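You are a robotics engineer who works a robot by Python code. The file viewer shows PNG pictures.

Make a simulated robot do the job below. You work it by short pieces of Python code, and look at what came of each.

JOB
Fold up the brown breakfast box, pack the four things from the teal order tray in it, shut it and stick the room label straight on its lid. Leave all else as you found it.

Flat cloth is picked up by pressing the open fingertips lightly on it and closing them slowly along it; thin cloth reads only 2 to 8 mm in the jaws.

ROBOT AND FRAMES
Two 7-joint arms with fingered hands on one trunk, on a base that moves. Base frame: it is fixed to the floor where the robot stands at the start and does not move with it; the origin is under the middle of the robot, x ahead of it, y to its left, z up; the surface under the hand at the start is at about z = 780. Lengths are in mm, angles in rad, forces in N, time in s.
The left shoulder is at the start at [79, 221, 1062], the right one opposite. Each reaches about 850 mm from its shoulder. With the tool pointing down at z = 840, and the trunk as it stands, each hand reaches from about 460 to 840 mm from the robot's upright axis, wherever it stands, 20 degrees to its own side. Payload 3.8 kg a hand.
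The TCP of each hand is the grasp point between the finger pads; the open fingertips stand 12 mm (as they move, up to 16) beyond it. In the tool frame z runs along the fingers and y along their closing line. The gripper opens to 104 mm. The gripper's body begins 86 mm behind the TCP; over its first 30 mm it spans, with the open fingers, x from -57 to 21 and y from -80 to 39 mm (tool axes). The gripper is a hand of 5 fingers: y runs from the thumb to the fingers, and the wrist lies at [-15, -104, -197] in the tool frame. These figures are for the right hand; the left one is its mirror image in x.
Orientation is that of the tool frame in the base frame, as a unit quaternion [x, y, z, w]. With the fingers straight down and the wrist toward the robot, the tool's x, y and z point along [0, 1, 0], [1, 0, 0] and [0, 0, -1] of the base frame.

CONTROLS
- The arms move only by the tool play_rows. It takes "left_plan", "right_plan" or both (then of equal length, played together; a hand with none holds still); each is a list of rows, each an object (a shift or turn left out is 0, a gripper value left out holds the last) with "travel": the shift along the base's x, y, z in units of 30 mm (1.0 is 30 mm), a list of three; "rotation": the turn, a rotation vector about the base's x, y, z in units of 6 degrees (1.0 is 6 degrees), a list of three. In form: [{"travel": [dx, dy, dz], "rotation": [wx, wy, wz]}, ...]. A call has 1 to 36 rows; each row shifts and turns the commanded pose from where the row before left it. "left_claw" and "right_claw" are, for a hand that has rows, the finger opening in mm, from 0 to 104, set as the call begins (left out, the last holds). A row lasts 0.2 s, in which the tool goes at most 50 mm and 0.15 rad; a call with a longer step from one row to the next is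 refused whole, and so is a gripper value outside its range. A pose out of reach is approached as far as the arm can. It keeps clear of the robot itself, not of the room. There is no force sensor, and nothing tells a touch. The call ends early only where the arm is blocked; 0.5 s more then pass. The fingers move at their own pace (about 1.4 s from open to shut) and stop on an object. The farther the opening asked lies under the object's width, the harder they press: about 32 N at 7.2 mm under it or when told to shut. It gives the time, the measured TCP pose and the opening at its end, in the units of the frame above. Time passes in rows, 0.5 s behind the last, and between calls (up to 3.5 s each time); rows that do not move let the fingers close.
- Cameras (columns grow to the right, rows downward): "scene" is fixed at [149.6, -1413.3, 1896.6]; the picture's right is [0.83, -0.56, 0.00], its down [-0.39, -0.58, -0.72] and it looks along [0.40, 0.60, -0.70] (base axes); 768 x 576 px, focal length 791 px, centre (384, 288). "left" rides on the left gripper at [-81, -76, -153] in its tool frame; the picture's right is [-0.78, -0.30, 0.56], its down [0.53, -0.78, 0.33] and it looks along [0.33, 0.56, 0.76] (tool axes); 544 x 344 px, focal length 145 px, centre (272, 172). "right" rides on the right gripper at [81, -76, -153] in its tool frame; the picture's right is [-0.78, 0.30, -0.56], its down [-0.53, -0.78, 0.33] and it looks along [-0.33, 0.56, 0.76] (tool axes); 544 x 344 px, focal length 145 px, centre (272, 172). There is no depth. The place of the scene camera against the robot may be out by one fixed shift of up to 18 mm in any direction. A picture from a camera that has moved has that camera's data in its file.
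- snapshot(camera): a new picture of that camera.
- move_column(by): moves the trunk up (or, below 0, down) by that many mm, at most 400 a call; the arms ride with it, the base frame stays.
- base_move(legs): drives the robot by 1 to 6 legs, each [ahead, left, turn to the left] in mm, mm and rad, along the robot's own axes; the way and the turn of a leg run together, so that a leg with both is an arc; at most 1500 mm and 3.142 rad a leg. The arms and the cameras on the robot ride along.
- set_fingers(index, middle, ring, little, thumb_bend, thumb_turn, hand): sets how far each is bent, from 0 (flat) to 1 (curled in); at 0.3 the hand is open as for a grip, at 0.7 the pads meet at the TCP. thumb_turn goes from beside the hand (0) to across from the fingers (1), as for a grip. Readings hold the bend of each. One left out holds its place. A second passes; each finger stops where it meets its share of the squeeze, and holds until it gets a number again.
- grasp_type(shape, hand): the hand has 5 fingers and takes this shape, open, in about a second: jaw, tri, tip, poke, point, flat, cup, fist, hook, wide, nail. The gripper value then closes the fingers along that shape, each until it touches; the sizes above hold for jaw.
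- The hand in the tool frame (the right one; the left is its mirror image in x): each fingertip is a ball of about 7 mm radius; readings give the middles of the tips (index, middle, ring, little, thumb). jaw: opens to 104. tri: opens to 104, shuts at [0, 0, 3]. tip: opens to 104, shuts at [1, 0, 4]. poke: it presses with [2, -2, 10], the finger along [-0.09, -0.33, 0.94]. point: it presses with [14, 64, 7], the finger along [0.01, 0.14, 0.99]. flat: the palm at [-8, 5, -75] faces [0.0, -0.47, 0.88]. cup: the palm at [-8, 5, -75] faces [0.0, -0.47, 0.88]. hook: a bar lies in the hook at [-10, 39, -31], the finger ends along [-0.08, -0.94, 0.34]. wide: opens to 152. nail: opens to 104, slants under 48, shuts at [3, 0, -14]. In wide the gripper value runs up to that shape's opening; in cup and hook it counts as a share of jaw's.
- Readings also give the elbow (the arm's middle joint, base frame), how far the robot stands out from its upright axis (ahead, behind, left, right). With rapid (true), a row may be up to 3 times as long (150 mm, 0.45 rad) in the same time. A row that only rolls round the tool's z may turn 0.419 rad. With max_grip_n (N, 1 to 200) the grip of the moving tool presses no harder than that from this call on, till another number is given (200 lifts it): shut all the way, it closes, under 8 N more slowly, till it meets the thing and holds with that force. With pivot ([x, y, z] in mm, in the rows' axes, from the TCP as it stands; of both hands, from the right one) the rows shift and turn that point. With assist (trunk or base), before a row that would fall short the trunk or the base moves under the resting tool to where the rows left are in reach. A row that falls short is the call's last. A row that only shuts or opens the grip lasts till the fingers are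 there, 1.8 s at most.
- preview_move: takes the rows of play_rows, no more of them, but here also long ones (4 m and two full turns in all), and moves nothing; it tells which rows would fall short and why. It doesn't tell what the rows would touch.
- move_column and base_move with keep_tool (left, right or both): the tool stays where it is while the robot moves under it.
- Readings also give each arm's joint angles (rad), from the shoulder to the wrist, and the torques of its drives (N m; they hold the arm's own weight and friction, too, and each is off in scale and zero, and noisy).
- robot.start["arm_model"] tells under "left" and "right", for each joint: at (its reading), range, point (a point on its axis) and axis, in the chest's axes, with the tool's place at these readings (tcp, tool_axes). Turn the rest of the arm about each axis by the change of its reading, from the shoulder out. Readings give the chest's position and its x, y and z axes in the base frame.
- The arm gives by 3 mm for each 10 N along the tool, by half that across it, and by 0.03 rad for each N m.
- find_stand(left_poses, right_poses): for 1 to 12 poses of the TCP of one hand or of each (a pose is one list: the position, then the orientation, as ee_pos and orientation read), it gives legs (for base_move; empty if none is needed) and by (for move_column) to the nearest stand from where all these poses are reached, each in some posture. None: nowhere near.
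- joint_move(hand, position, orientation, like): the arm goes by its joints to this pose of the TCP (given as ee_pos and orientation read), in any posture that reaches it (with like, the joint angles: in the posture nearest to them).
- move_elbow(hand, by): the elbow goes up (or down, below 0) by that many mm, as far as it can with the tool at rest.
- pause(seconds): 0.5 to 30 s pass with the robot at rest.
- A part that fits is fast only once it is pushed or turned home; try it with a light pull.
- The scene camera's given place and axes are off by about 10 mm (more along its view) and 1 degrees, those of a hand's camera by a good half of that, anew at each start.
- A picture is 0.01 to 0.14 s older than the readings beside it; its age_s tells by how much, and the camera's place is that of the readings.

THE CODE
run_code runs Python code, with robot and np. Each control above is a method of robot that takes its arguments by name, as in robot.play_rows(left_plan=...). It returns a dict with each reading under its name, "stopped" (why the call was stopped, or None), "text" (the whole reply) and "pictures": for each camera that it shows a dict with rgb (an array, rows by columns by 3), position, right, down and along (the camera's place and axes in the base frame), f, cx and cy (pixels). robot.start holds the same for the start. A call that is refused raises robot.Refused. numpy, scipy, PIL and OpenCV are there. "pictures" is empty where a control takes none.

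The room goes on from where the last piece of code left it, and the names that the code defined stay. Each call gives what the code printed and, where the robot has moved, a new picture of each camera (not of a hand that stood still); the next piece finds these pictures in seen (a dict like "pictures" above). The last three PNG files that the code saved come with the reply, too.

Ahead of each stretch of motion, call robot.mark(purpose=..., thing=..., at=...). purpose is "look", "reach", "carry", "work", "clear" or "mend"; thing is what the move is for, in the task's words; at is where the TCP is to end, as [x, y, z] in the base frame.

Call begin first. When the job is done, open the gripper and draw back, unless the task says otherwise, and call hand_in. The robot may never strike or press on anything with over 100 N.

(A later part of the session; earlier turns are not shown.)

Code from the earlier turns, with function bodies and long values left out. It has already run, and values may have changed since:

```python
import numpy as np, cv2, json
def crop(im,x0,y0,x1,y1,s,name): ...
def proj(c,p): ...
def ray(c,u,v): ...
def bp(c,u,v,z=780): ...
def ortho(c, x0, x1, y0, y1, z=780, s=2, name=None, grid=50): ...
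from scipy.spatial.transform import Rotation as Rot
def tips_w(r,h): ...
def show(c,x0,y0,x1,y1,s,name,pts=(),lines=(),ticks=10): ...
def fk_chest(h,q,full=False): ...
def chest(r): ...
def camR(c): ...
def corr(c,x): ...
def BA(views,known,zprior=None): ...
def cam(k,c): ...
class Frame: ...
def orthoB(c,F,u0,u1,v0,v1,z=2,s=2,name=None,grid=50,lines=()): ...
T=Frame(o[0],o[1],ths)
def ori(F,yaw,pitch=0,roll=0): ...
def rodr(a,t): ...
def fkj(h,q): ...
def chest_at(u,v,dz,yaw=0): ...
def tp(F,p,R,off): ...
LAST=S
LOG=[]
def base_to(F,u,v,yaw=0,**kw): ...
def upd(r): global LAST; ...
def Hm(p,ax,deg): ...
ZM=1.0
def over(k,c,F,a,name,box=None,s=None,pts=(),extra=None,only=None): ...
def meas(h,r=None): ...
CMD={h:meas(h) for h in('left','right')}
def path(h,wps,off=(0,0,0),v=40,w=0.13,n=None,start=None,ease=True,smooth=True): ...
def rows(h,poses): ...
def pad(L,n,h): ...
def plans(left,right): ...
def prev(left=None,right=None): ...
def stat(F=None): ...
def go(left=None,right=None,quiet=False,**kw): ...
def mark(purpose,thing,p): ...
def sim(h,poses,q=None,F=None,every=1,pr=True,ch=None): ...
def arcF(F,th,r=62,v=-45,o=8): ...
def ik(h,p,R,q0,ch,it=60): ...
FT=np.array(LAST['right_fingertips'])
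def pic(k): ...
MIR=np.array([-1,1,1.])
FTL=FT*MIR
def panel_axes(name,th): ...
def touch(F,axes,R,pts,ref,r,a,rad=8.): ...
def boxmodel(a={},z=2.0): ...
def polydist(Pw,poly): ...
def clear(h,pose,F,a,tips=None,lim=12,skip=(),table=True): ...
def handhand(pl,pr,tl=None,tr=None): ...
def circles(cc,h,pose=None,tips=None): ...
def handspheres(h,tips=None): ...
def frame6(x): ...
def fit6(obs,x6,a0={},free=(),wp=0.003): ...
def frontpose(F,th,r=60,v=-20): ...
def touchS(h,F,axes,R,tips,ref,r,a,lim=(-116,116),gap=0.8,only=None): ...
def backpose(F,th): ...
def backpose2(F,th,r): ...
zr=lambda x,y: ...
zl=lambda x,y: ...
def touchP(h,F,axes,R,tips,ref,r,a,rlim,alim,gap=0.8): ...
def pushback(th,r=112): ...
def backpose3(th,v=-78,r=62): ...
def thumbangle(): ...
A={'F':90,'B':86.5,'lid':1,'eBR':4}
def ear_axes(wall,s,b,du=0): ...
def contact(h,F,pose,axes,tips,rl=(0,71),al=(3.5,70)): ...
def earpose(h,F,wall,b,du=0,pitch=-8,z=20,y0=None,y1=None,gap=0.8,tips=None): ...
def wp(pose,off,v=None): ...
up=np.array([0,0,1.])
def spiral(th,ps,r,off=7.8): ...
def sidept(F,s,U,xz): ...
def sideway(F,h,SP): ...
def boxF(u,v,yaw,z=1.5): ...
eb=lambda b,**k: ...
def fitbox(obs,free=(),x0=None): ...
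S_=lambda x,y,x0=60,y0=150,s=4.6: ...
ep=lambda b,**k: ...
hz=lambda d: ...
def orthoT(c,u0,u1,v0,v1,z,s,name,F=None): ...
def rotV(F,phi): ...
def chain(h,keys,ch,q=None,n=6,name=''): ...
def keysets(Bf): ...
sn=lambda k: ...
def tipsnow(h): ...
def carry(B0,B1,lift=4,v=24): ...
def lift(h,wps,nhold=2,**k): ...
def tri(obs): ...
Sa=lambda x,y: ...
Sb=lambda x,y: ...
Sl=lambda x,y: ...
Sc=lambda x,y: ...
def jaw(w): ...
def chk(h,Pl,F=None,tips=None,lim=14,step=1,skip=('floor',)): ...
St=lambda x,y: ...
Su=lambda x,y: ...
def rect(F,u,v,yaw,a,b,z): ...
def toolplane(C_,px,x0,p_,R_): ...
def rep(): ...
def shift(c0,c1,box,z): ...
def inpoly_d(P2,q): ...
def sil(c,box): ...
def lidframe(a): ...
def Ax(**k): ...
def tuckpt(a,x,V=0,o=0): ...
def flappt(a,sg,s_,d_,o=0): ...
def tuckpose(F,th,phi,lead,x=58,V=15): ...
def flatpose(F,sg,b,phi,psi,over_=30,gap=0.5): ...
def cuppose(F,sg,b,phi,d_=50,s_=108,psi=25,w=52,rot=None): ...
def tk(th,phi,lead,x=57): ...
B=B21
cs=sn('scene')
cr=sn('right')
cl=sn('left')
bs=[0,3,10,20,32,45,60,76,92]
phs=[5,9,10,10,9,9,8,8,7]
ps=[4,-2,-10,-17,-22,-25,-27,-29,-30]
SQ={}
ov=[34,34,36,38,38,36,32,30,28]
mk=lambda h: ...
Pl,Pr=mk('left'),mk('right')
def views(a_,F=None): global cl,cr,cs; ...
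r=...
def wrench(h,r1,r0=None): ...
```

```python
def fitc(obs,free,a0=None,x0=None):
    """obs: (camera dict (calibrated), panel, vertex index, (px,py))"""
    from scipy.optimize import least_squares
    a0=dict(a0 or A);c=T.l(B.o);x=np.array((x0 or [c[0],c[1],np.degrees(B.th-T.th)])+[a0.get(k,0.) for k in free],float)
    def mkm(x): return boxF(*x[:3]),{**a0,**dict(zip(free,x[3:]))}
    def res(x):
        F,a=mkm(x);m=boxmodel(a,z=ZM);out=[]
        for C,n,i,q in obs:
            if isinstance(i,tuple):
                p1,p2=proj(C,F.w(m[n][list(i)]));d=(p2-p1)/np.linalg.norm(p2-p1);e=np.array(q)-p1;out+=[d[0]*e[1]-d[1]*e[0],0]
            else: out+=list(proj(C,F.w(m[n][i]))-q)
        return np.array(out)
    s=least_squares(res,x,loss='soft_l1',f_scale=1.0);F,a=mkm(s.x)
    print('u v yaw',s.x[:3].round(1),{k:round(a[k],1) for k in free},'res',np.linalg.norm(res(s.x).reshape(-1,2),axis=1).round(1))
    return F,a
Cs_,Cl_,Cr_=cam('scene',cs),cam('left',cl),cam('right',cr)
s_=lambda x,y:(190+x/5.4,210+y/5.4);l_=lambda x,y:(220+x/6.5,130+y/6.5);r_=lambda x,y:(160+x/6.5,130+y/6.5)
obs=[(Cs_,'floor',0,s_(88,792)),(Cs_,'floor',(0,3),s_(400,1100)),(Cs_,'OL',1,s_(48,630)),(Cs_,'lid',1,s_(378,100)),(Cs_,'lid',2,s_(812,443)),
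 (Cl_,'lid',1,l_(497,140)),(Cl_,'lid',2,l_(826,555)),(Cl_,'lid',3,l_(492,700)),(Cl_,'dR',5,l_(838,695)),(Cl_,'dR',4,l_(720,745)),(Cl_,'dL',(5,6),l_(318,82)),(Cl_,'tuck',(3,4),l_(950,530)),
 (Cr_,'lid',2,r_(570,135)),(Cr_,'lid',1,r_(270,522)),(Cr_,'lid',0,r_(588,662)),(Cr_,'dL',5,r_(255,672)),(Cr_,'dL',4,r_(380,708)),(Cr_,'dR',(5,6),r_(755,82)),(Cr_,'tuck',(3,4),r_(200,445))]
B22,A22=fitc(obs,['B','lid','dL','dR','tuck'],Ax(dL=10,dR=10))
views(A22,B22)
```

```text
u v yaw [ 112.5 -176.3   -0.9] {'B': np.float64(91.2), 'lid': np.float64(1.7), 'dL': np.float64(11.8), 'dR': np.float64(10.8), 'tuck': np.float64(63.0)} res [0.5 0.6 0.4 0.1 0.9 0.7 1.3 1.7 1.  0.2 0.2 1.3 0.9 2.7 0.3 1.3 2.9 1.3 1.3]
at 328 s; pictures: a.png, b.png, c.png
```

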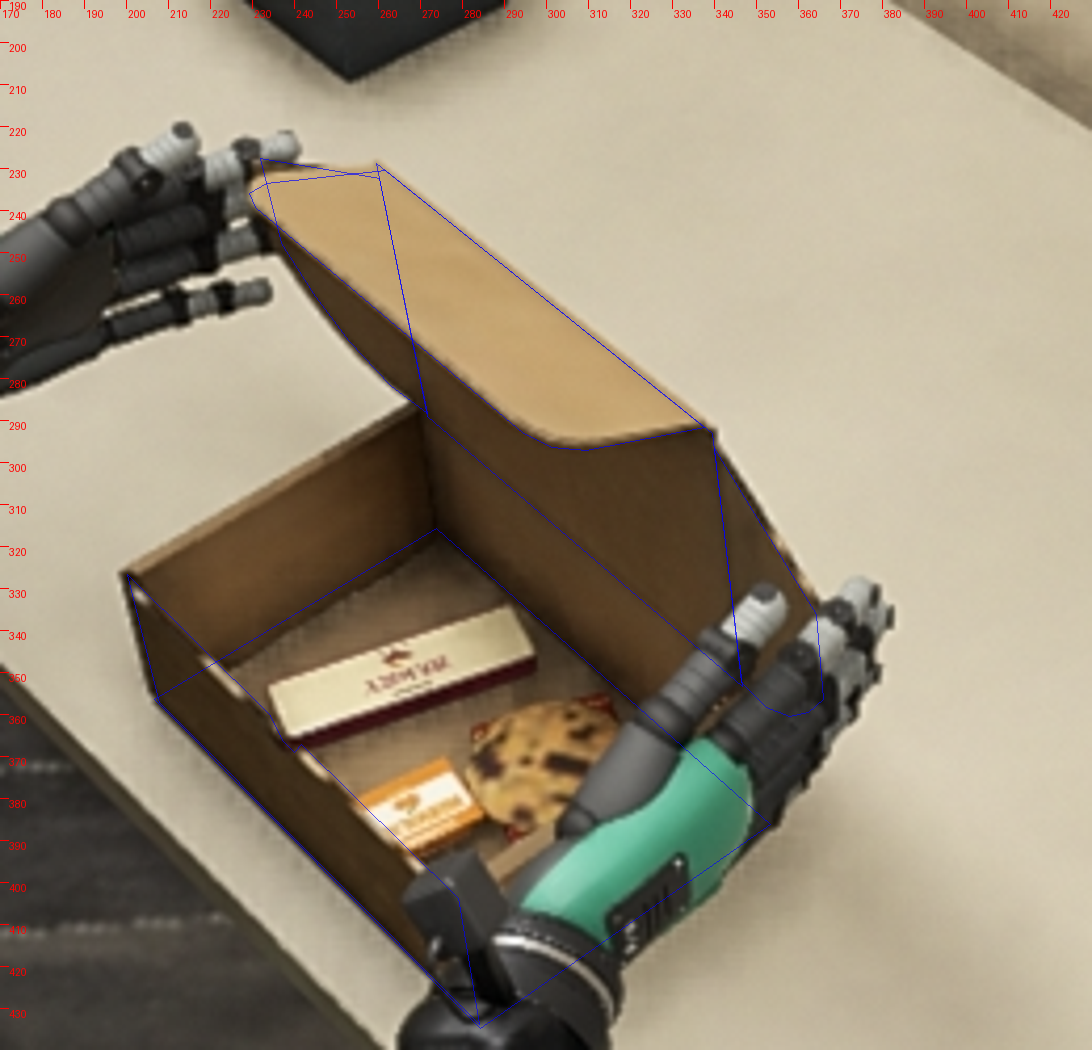

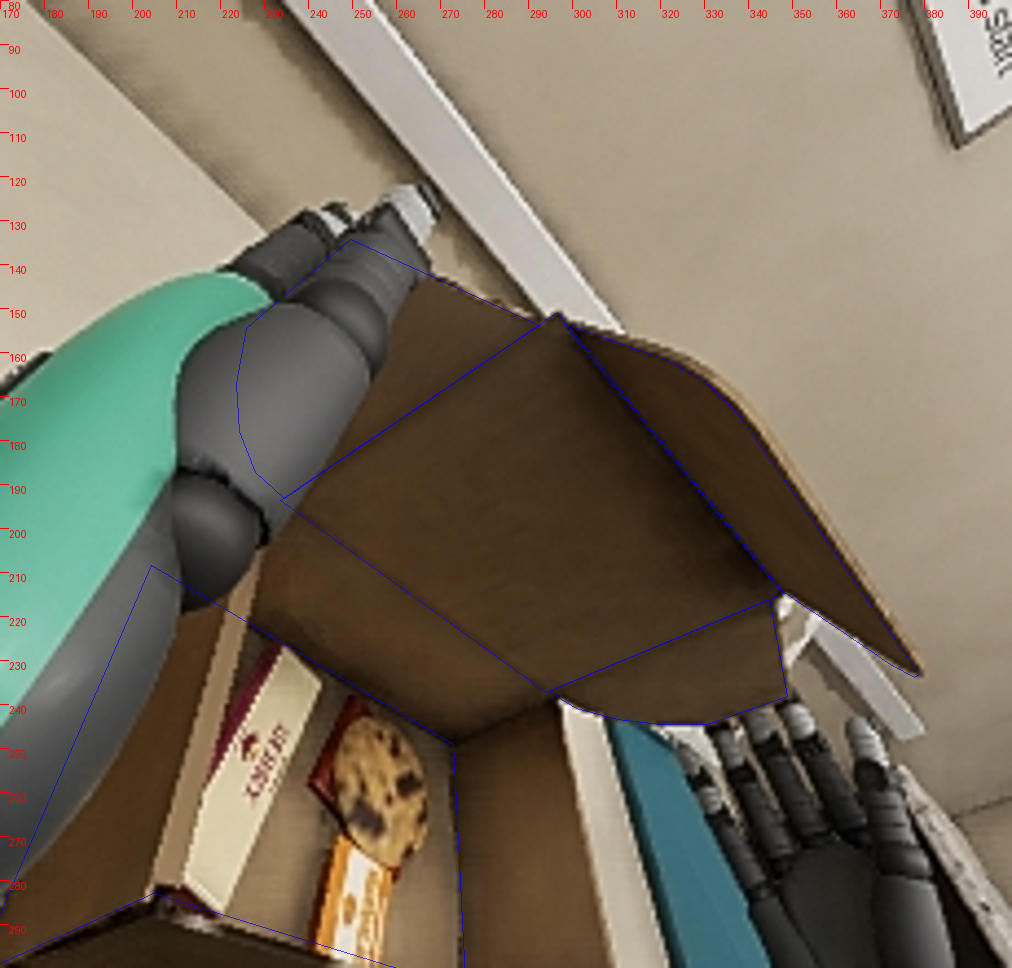

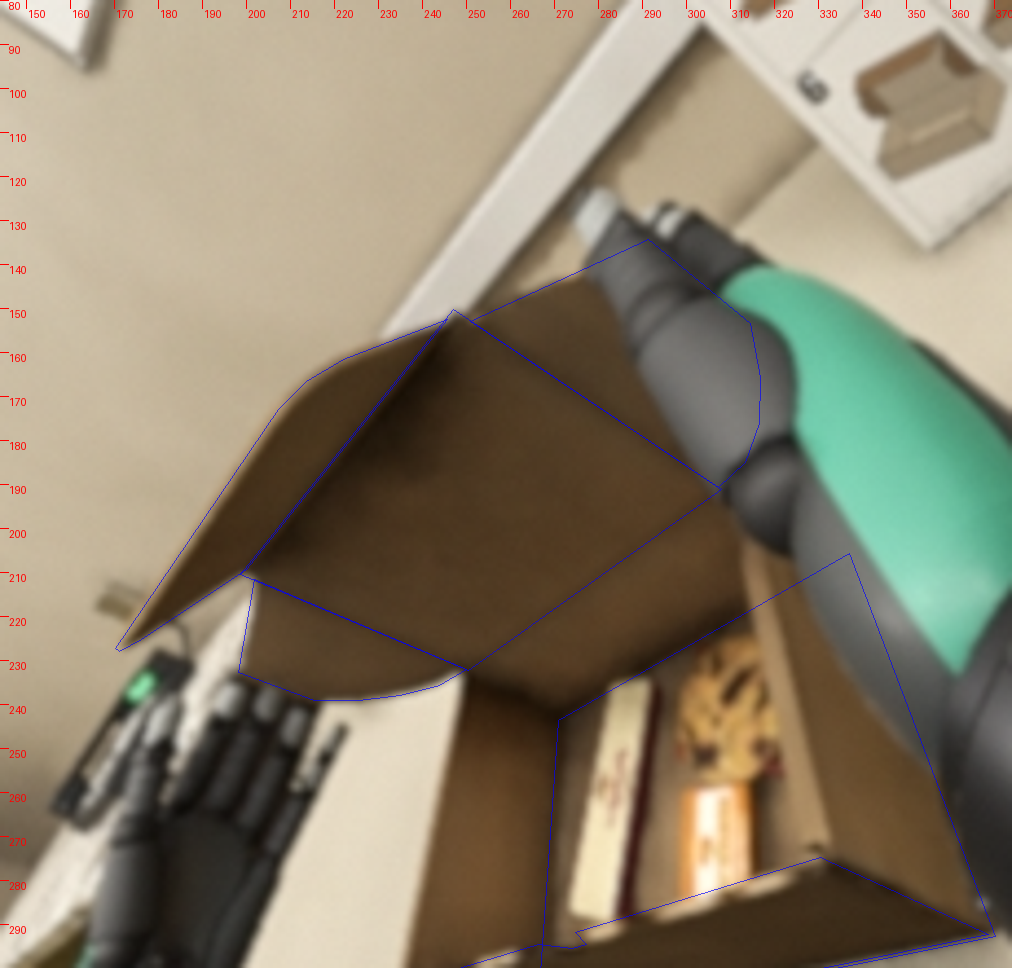

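```python
Pl,Pr=[[(CMD[h][0]-B.R[:,1]*sg*d,CMD[h][1]) for d in(1.5,3.5,5.5,7)] for sg,h in((1,'left'),(-1,'right'))]
go(Pl,Pr);print(LAST['left_joint torques'],LAST['right_joint torques'])
views(Ax(B=88,lid=4,dL=36,dR=36))
```

```text
left tcp [ 99.2 -68.7 184.8] err [-2.7  3.7  1. ] rot [ 0.3 -0.3  0.9] w 0.0 bend [0.01, 0.0, 0.01, 0.01, 0.71, 0.0] 
   q [1.11, 1.23, -1.175, 2.22, 2.599, 0.44, 0.208] elb [-286.  322.  207.] 
   tips [[177.2, -9.9, 197.4], [189.1, -9.7, 174.2], [178.8, -10.8, 152.7], [154.2, -5.0, 129.9], [132.5, -4.0, 225.1]]
right tcp [ 102.2 -285.2  182.7] err [ 0.3 -3.6 -1.1] rot [-0.3 -0.4 -0.9] w 96.1 bend [0.04, 0.0, 0.02, 0.0, 0.7, 0.0] 
   q [0.976, 1.285, -1.033, 2.21, 2.538, 0.37, 0.271] elb [-302. -660.  208.] 
   tips [[179.4, -341.6, 195.5], [192.0, -342.6, 173.7], [181.4, -342.3, 150.4], [158.2, -347.8, 128.3], [136.2, -350.4, 222.9]]
[9.91, 2.99, 2.99, 3.55, -0.58, -1.15, -0.26] [8.82, 1.89, 6.72, 3.57, -0.61, -0.54, 0.04]
at 329 s; pictures: scene, right, left, a.png, b.png, c.png
```

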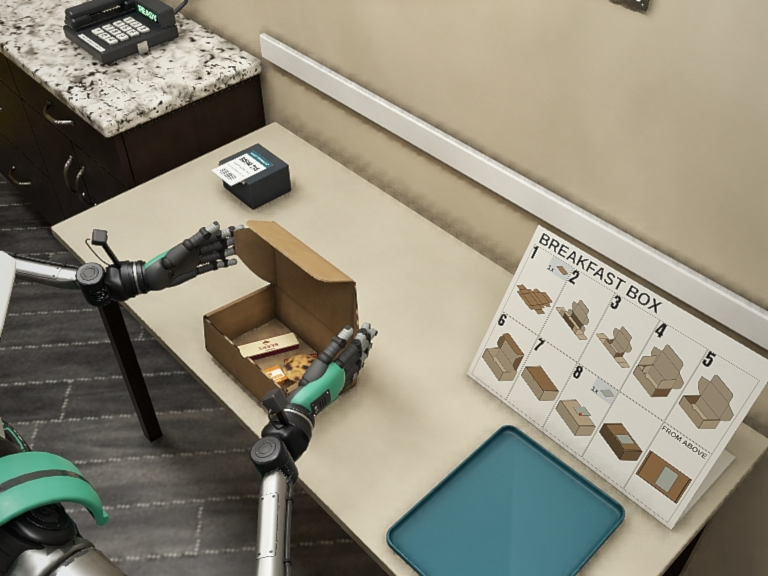

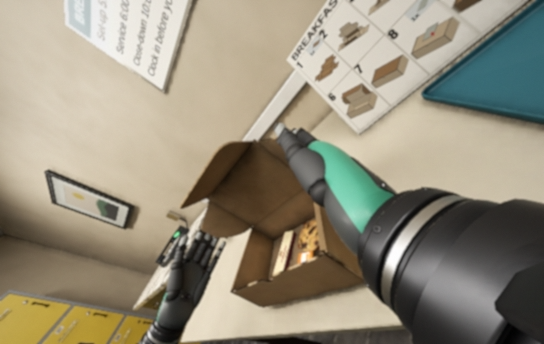

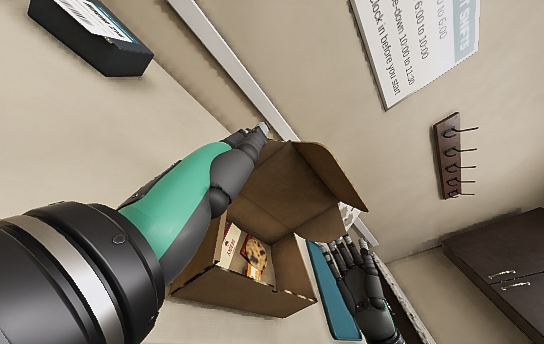

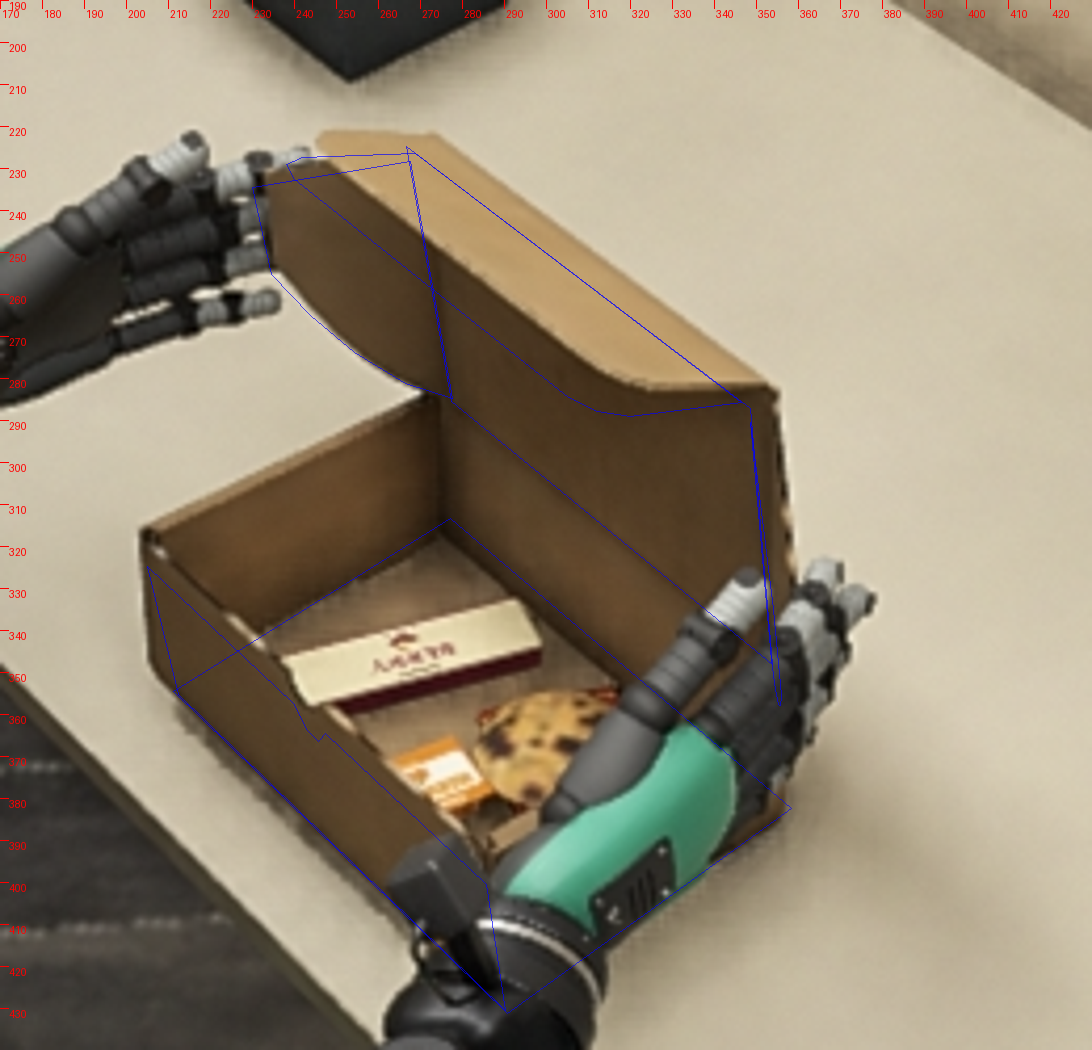

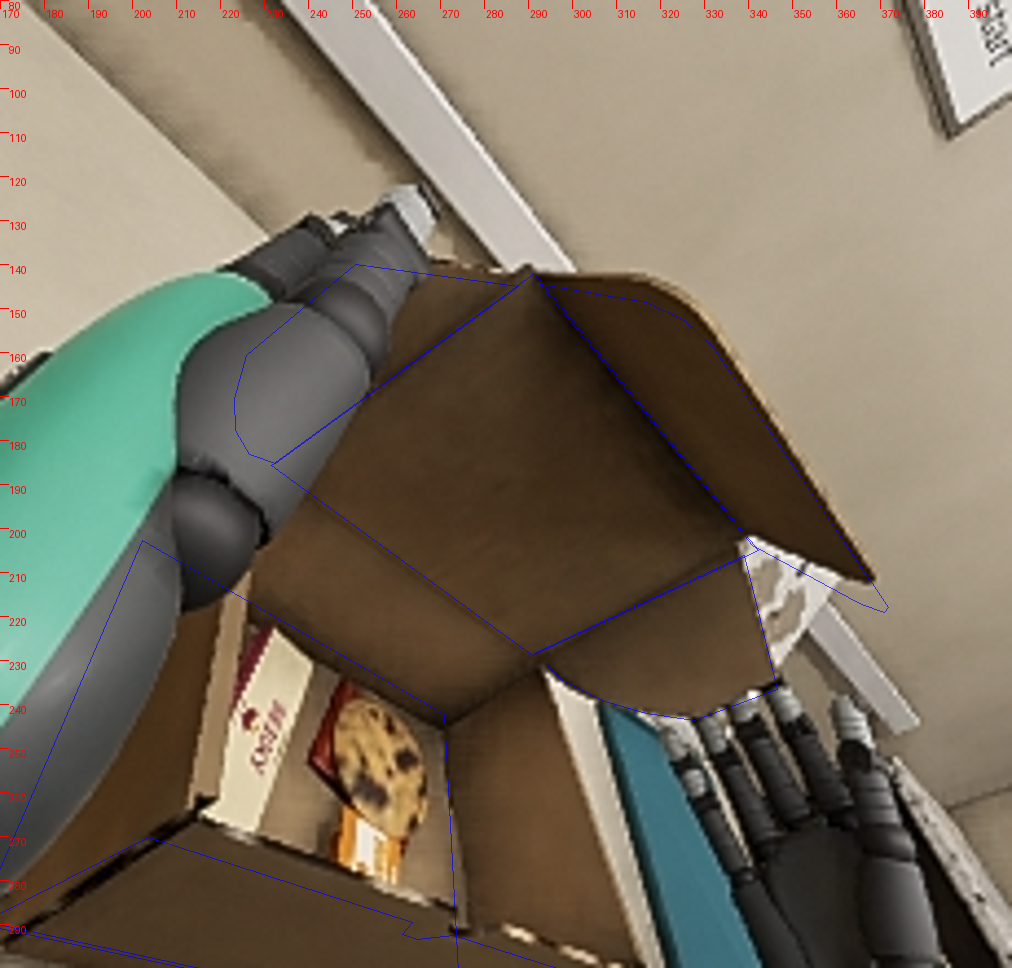

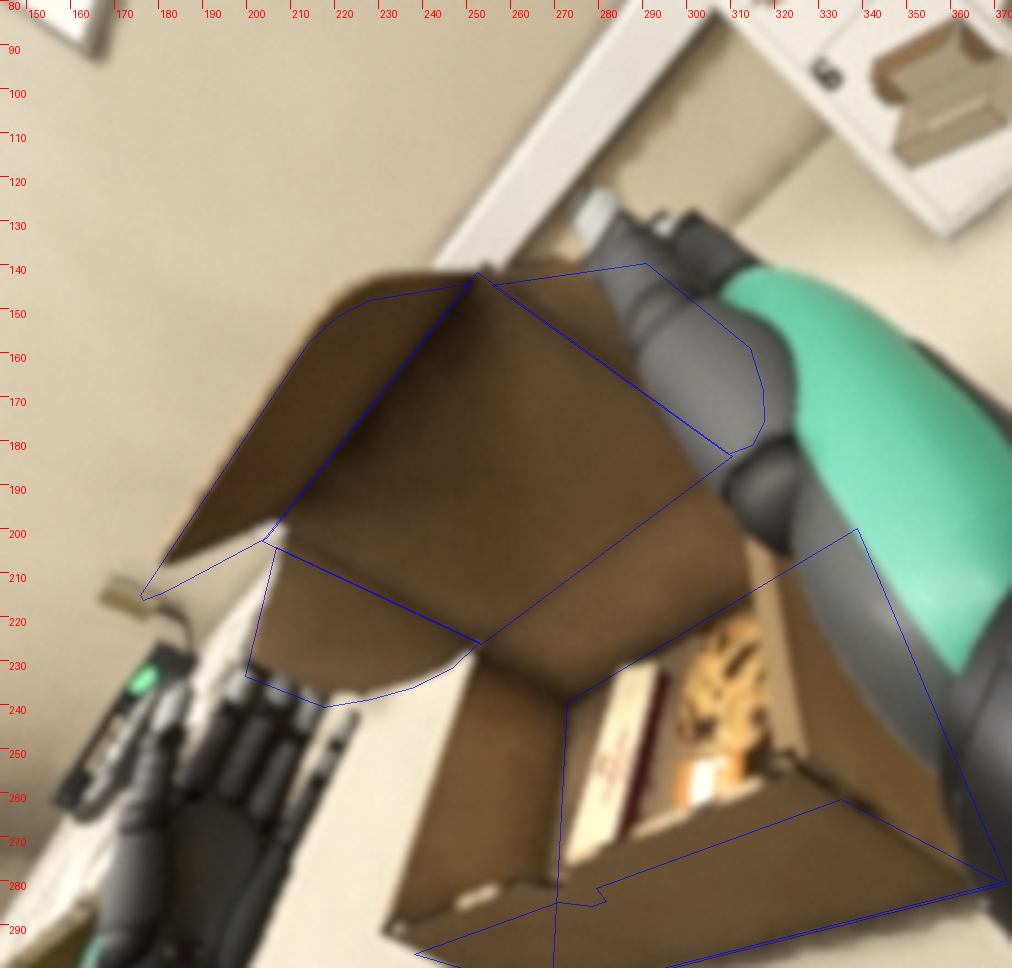

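```python
B=B22;A['B']=88.5;A['lid']=3.5;A['tuck']=61
def fp(sg,b,f,p_,o,g): return flatpose(B,sg,b,f,p_,o,gap=0.5)[0]-B.R[:,1]*sg*g,flatpose(B,sg,b,f,p_,o)[1]
K={h:[fp(sg,*k) for k in[(43,3.5,-23,31,2.5),(60,3.5,-26,31,2.5),(76,3.5,-28,31,2),(92,3.5,-30,30,2)]] for sg,h in((1,'left'),(-1,'right'))}
for h in K: print(T.l(CMD[h][0]).round(),[T.l(k[0]).round().tolist() for k in K[h]])
Pl,Pr=[path(h,[K[h][0]+(7,),K[h][1]],v=10,w=0.06,n=7) for h in('left','right')]
r=robot.preview_move(**plans(path('left',K['left'],n=12),path('right',K['right'],n=12)));print(r['text'][:200])
go(Pl,Pr);print(LAST['left_joint torques'],LAST['right_joint torques'])
views(Ax(dL=60,dR=60))
```

```text
[102. -72. 184.] [[80.0, -75.0, 187.0], [70.0, -94.0, 186.0], [65.0, -112.0, 186.0], [64.0, -130.0, 186.0]]
[ 102. -282.  184.] [[77.0, -277.0, 187.0], [68.0, -257.0, 186.0], [63.0, -239.0, 186.0], [62.0, -221.0, 186.0]]
every row is in reach
left fingertips at the last pose, as now bent (base frame): [[504.0, -432.0, 977.0], [515.0, -430.0, 955.0], [505.0, -435.0, 933.0], [480.0, -435.0, 911.0], [459.0, -439.0, 1006.
left tcp [ 68.9 -94.7 186.8] err [-1.1 -0.6  0.7] rot [0.  0.2 0. ] w 0.0 bend [0.0, 0.0, 0.0, 0.01, 0.71, 0.0] 
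   q [1.101, 1.216, -1.211, 2.354, 2.667, 0.618, 0.101] elb [-284.  317.  203.] 
   tips [[146.1, -31.9, 198.3], [156.4, -32.4, 175.2], [146.1, -34.0, 153.8], [121.0, -29.2, 131.2], [100.1, -28.6, 226.5]]
right tcp [  67.6 -258.   185.3] err [ 0.  -0.8 -0.8] rot [-0.  -0.1  0.1] w 0.3 bend [0.0, 0.0, 0.0, 0.0, 0.7, 0.0] 
   q [0.965, 1.274, -1.084, 2.375, 2.635, 0.606, 0.124] elb [-297. -657.  203.] 
   tips [[142.7, -322.4, 196.7], [153.7, -323.5, 174.2], [143.5, -323.3, 152.6], [118.9, -324.0, 130.3], [97.2, -325.6, 225.0]]
[10.99, 3.69, 3.41, 3.43, -0.94, -0.49, -0.33] [8.94, 2.33, 6.82, 3.57, -1.0, -0.22, -0.06]
at 332 s; pictures: scene, right, left, a.png, b.png, c.png
```

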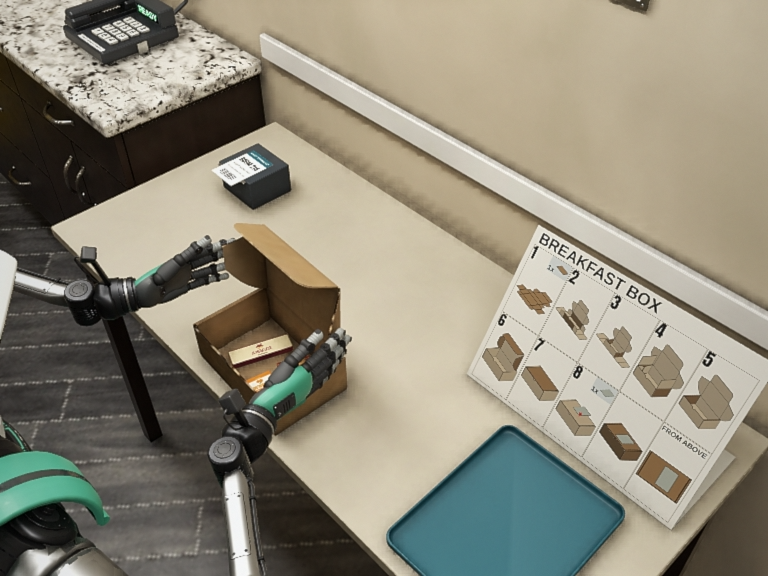

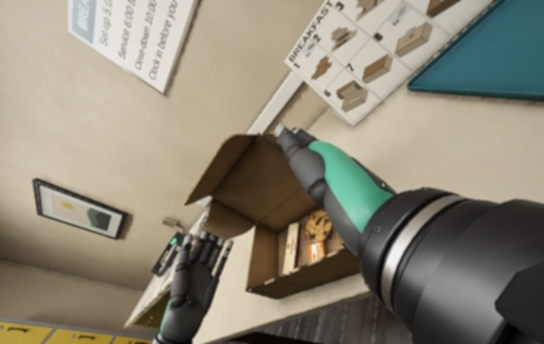

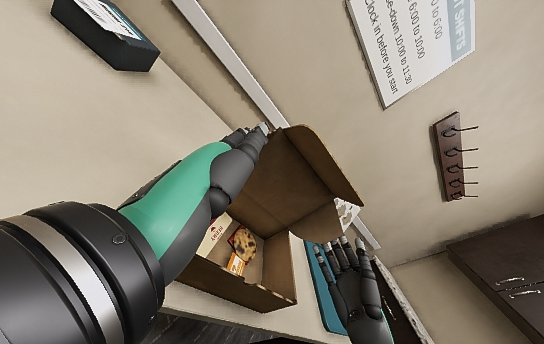

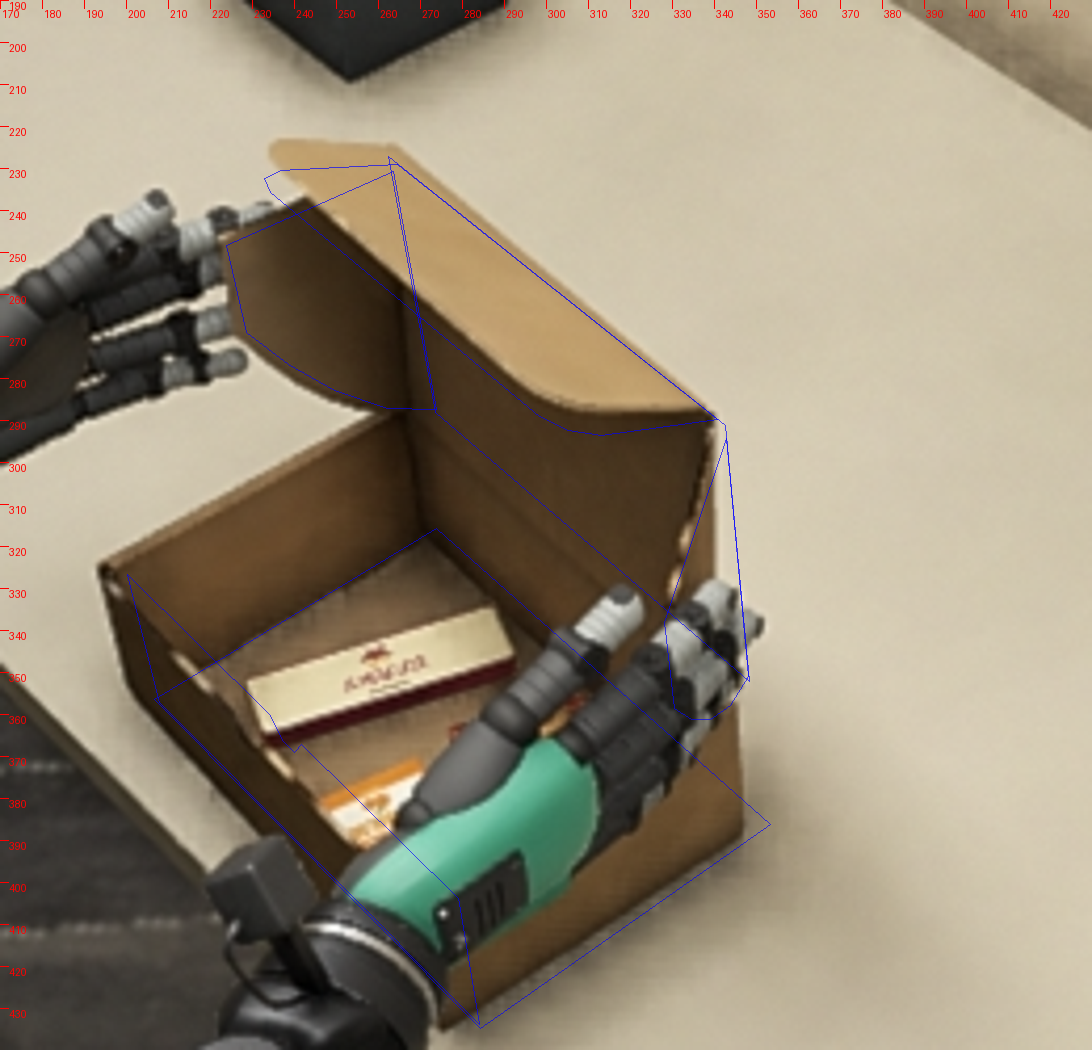

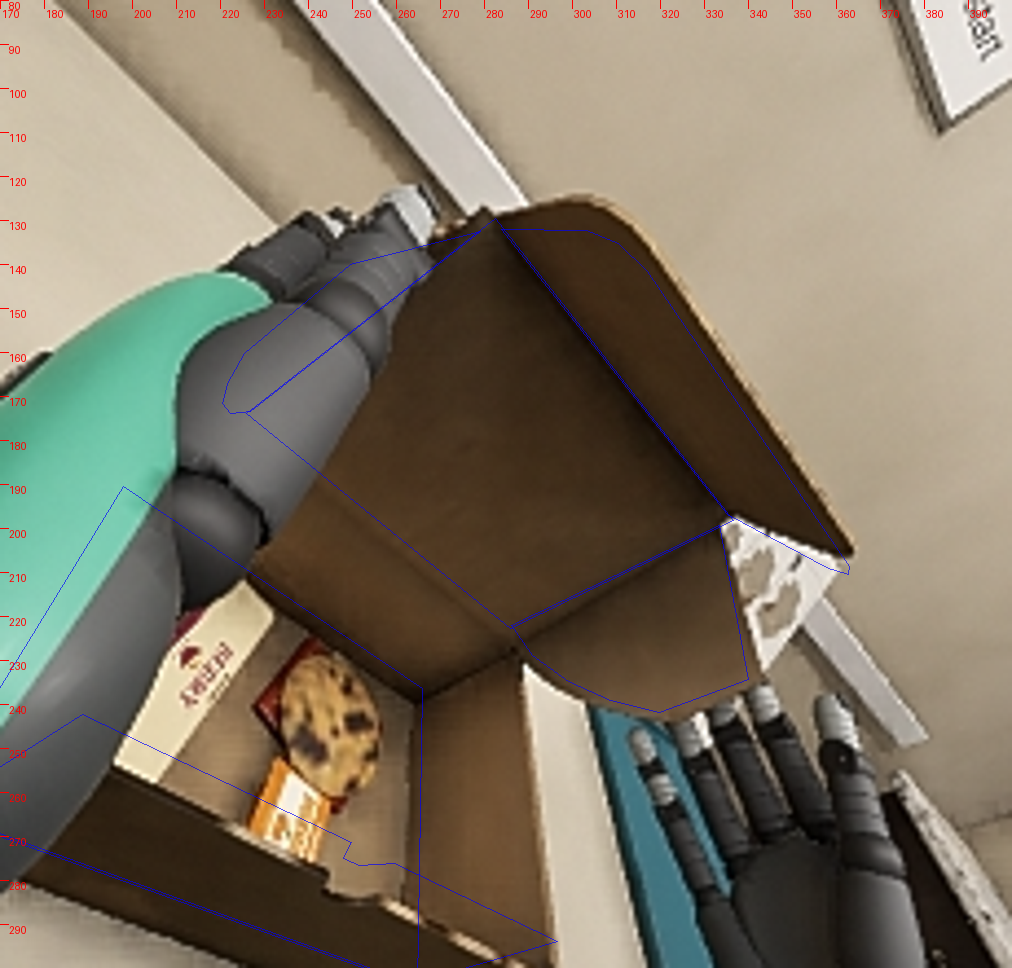

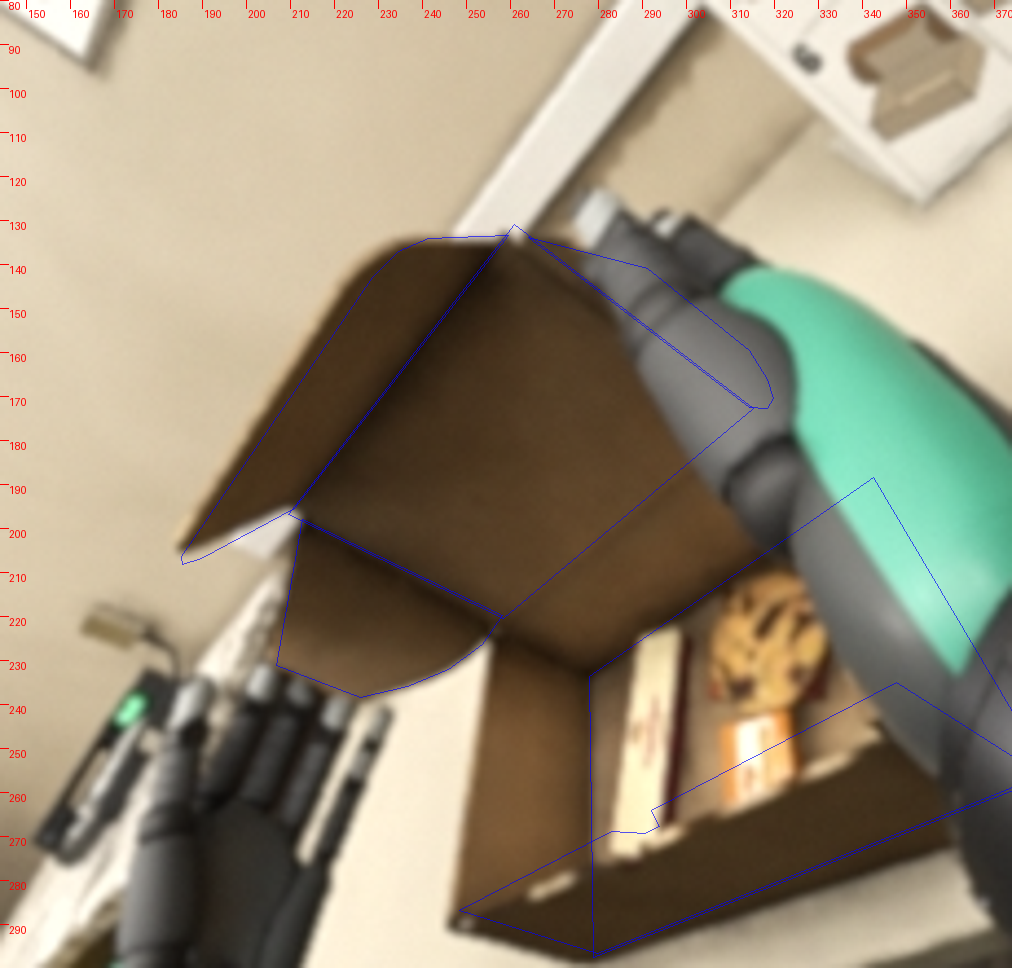

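```python
Cs_,Cl_,Cr_=cam('scene',cs),cam('left',cl),cam('right',cr)
s_=lambda x,y:(170+x/4.2,190+y/4.2);l_=lambda x,y:(170+x/4.4,80+y/4.4);r_=lambda x,y:(144+x/4.4,80+y/4.4)
obs=[(Cs_,'floor',0,s_(130,688)),(Cs_,'floor',3,s_(440,1028)),(Cs_,'floor',2,s_(745,835)),(Cs_,'OL',1,s_(98,566)),(Cs_,'lid',1,s_(393,146)),(Cs_,'lid',2,s_(717,412)),(Cs_,'dL',5,s_(221,238)),(Cs_,'dL',4,s_(230,335)),
 (Cl_,'lid',1,l_(485,208)),(Cl_,'lid',2,l_(722,520)),(Cl_,'lid',3,l_(515,650)),(Cl_,'dR',5,l_(762,678)),(Cl_,'dR',4,l_(672,722)),(Cl_,'tuck',(3,4),l_(760,390)),
 (Cr_,'lid',1,r_(295,512)),(Cr_,'lid',0,r_(500,630)),(Cr_,'dL',5,r_(274,662)),(Cr_,'dL',4,r_(360,698)),(Cr_,'tuck',(3,4),r_(260,400)),(Cr_,'OL',1,r_(447,928))]
B23,A23=fitc(obs,['tilt','B','lid','dL','dR','tuck'],Ax(dL=60,dR=60,tilt=3))
views(A23,B23)
```

```text
u v yaw [ 104.2 -169.1   -2.6] {'tilt': np.float64(0.5), 'B': np.float64(92.2), 'lid': np.float64(-5.4), 'dL': np.float64(69.6), 'dR': np.float64(56.4), 'tuck': np.float64(59.8)} res [1.3 0.7 0.8 1.1 0.2 2.1 1.1 1.4 0.8 2.1 1.8 0.3 0.2 0.1 1.2 0.8 1.8 2.6 0.1 1.5]
at 332 s; pictures: a.png, b.png, c.png
```

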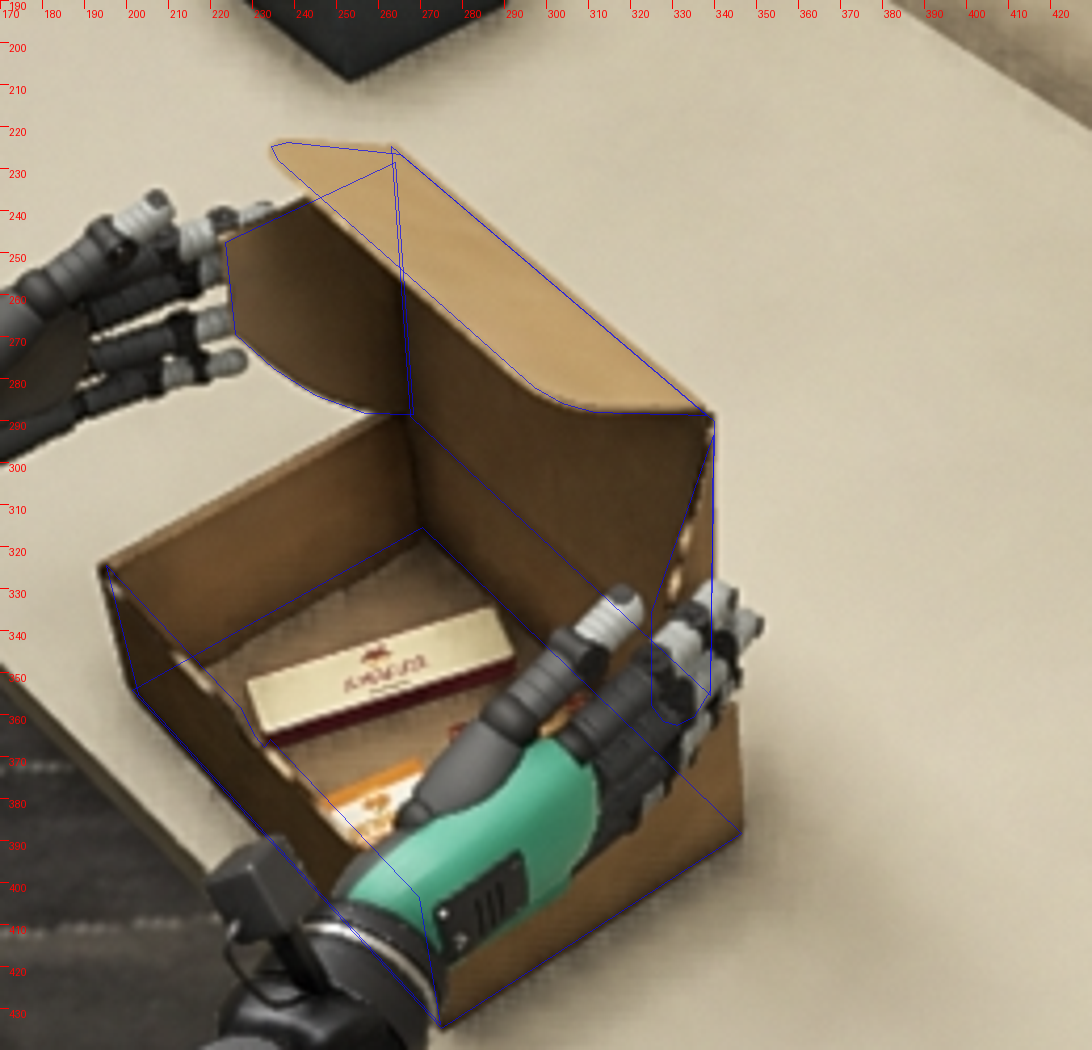

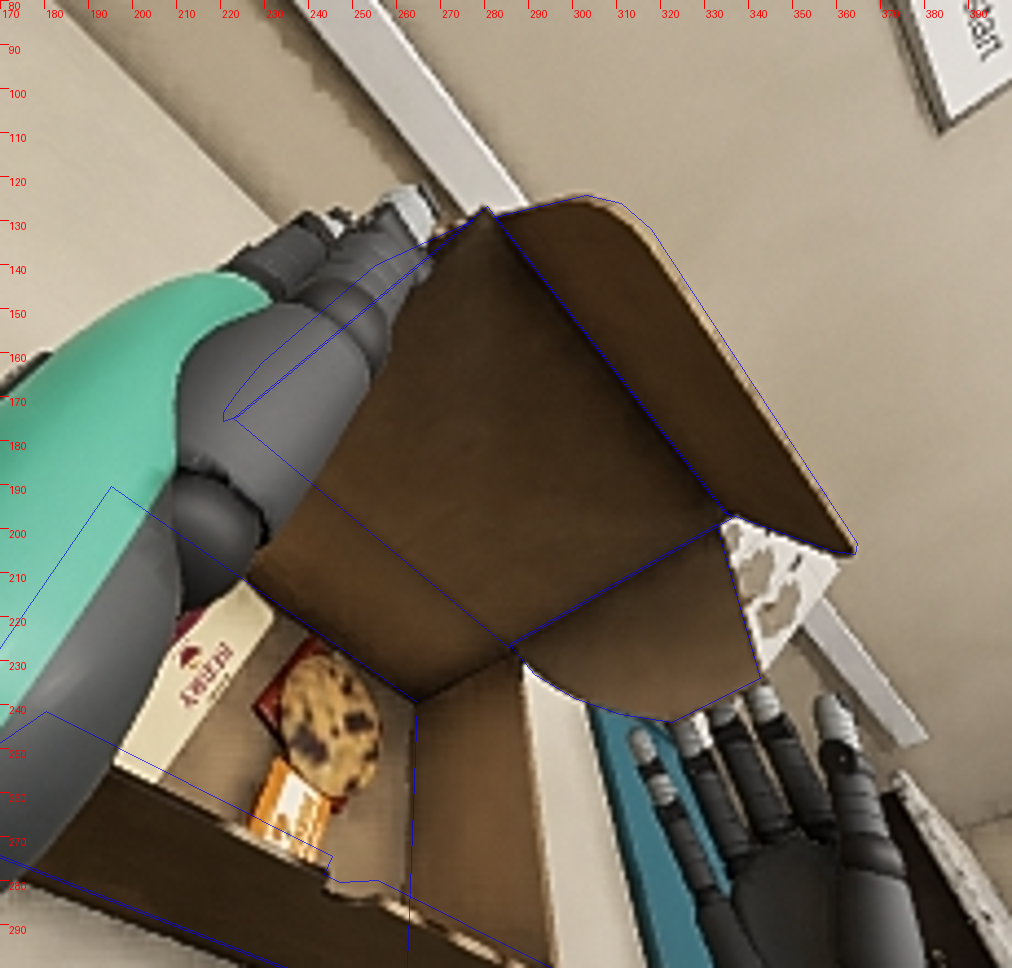

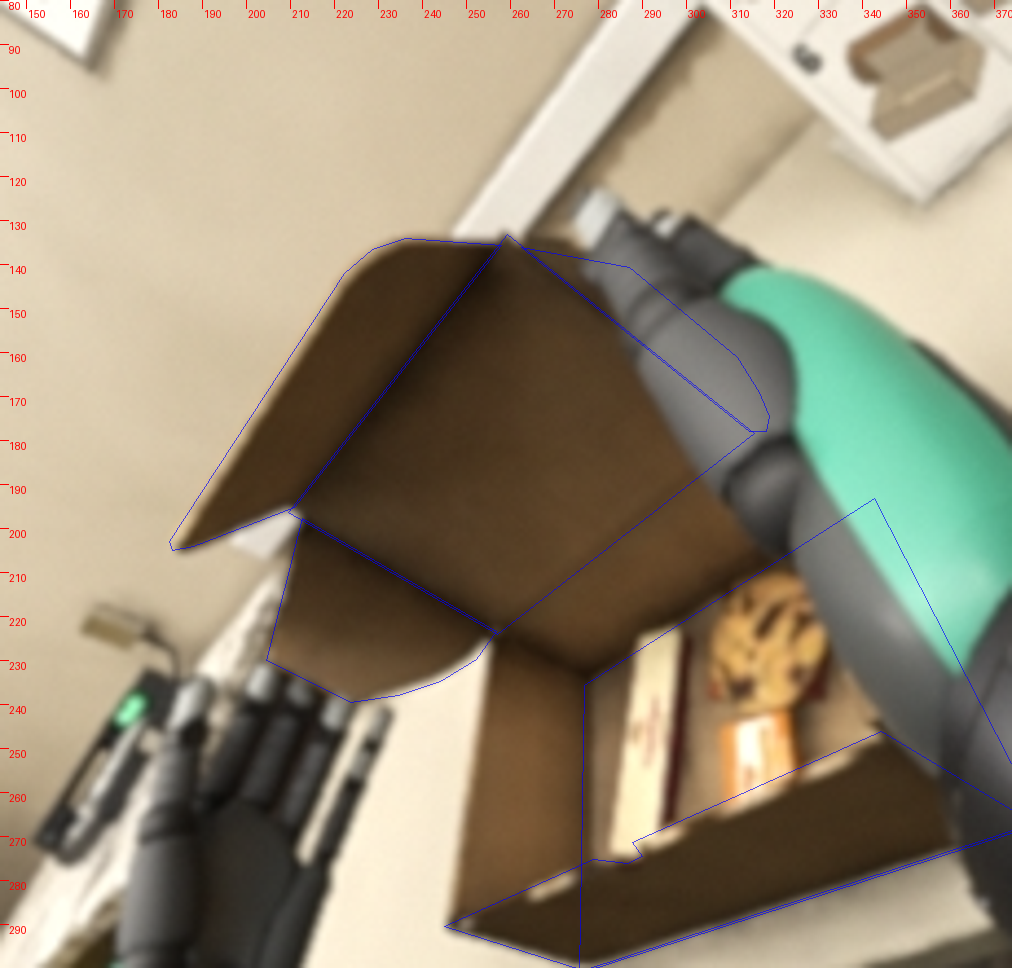

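```python
B=B23;A.update(B=92,lid=-5,tuck=60,dL=69.6,dR=56.4);A.pop('tilt',None)
def arc(sg,h,b1,dpsi,n):
    k='dL' if sg>0 else 'dR';b0=A[k];p0,Ra=CMD[h];e0=B.w(flappt(A,sg,92,73));c=Ra.T@(e0-p0);out=[]
    for t in np.linspace(0,1,n+1)[1:]:
        R=Rot.from_rotvec(up*np.radians(-sg*dpsi*t)).as_matrix()@Ra
        out.append((B.w(flappt(Ax(**{k:b0+(b1-b0)*t}),sg,92,73))-R@c,R))
    return out
Pl=path('left',arc(1,'left',95,-3,3),v=10,n=6);Pr=path('right',arc(-1,'right',95,-5,3),v=10,n=6)
r=robot.preview_move(**plans(Pl,Pr));print(r['text'][:100])
a_=Ax(dL=95,dR=95);print(clear('left',Pl[-1],B,a_,FTL,lim=8,table=False),'|',clear('right',Pr[-1],B,a_,FT,lim=8,table=False))
if r['text'].startswith('every'):
    go(Pl,Pr);print(LAST['left_joint torques'],LAST['right_joint torques']);views(a_)
```

```text
every row is in reach
left fingertips at the last pose, as now bent (base frame): [[509.0, -431.0, 9
idxT/dL:-5 midT/dL:-2 ringT/dL:-1 idx/dL:-0 litT/dL:2 mid/dL:3 ring/dL:3 | idxT/dR:-7 midT/dR:-5 ringT/dR:-3 idx/dR:-3 litT/dR:0 mid/dR:0 ring/dR:1
left tcp [  65.5 -127.2  187. ] err [-1.8  1.   0.6] rot [0.1 0.2 0.2] w 0.0 bend [0.0, 0.0, 0.0, 0.01, 0.71, 0.0] 
   q [1.117, 1.072, -1.248, 2.368, 2.716, 0.806, -0.024] elb [-253.  300.  181.] 
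   tips [[138.6, -60.0, 198.6], [150.0, -59.2, 176.5], [140.2, -60.0, 153.8], [113.9, -58.9, 131.5], [93.0, -59.7, 226.9]]
right tcp [  63.4 -207.8  185.5] err [ 0.2 -1.8 -1.3] rot [ 0.  -0.3 -0.4] w 0.3 bend [0.0, 0.0, 0.0, 0.0, 0.7, 0.0] 
   q [0.995, 1.03, -1.154, 2.395, 2.697, 0.899, -0.093] elb [-256. -623.  160.] 
   tips [[130.9, -280.5, 197.3], [143.2, -281.4, 174.9], [133.5, -281.2, 152.4], [108.4, -278.4, 130.6], [86.4, -278.0, 225.2]]
[11.17, 2.57, 2.86, 4.05, -1.03, -0.84, -0.26] [9.91, 1.44, 6.23, 4.07, -1.04, -0.52, 0.0]
at 334 s; pictures: scene, right, left, a.png, b.png, c.png
```

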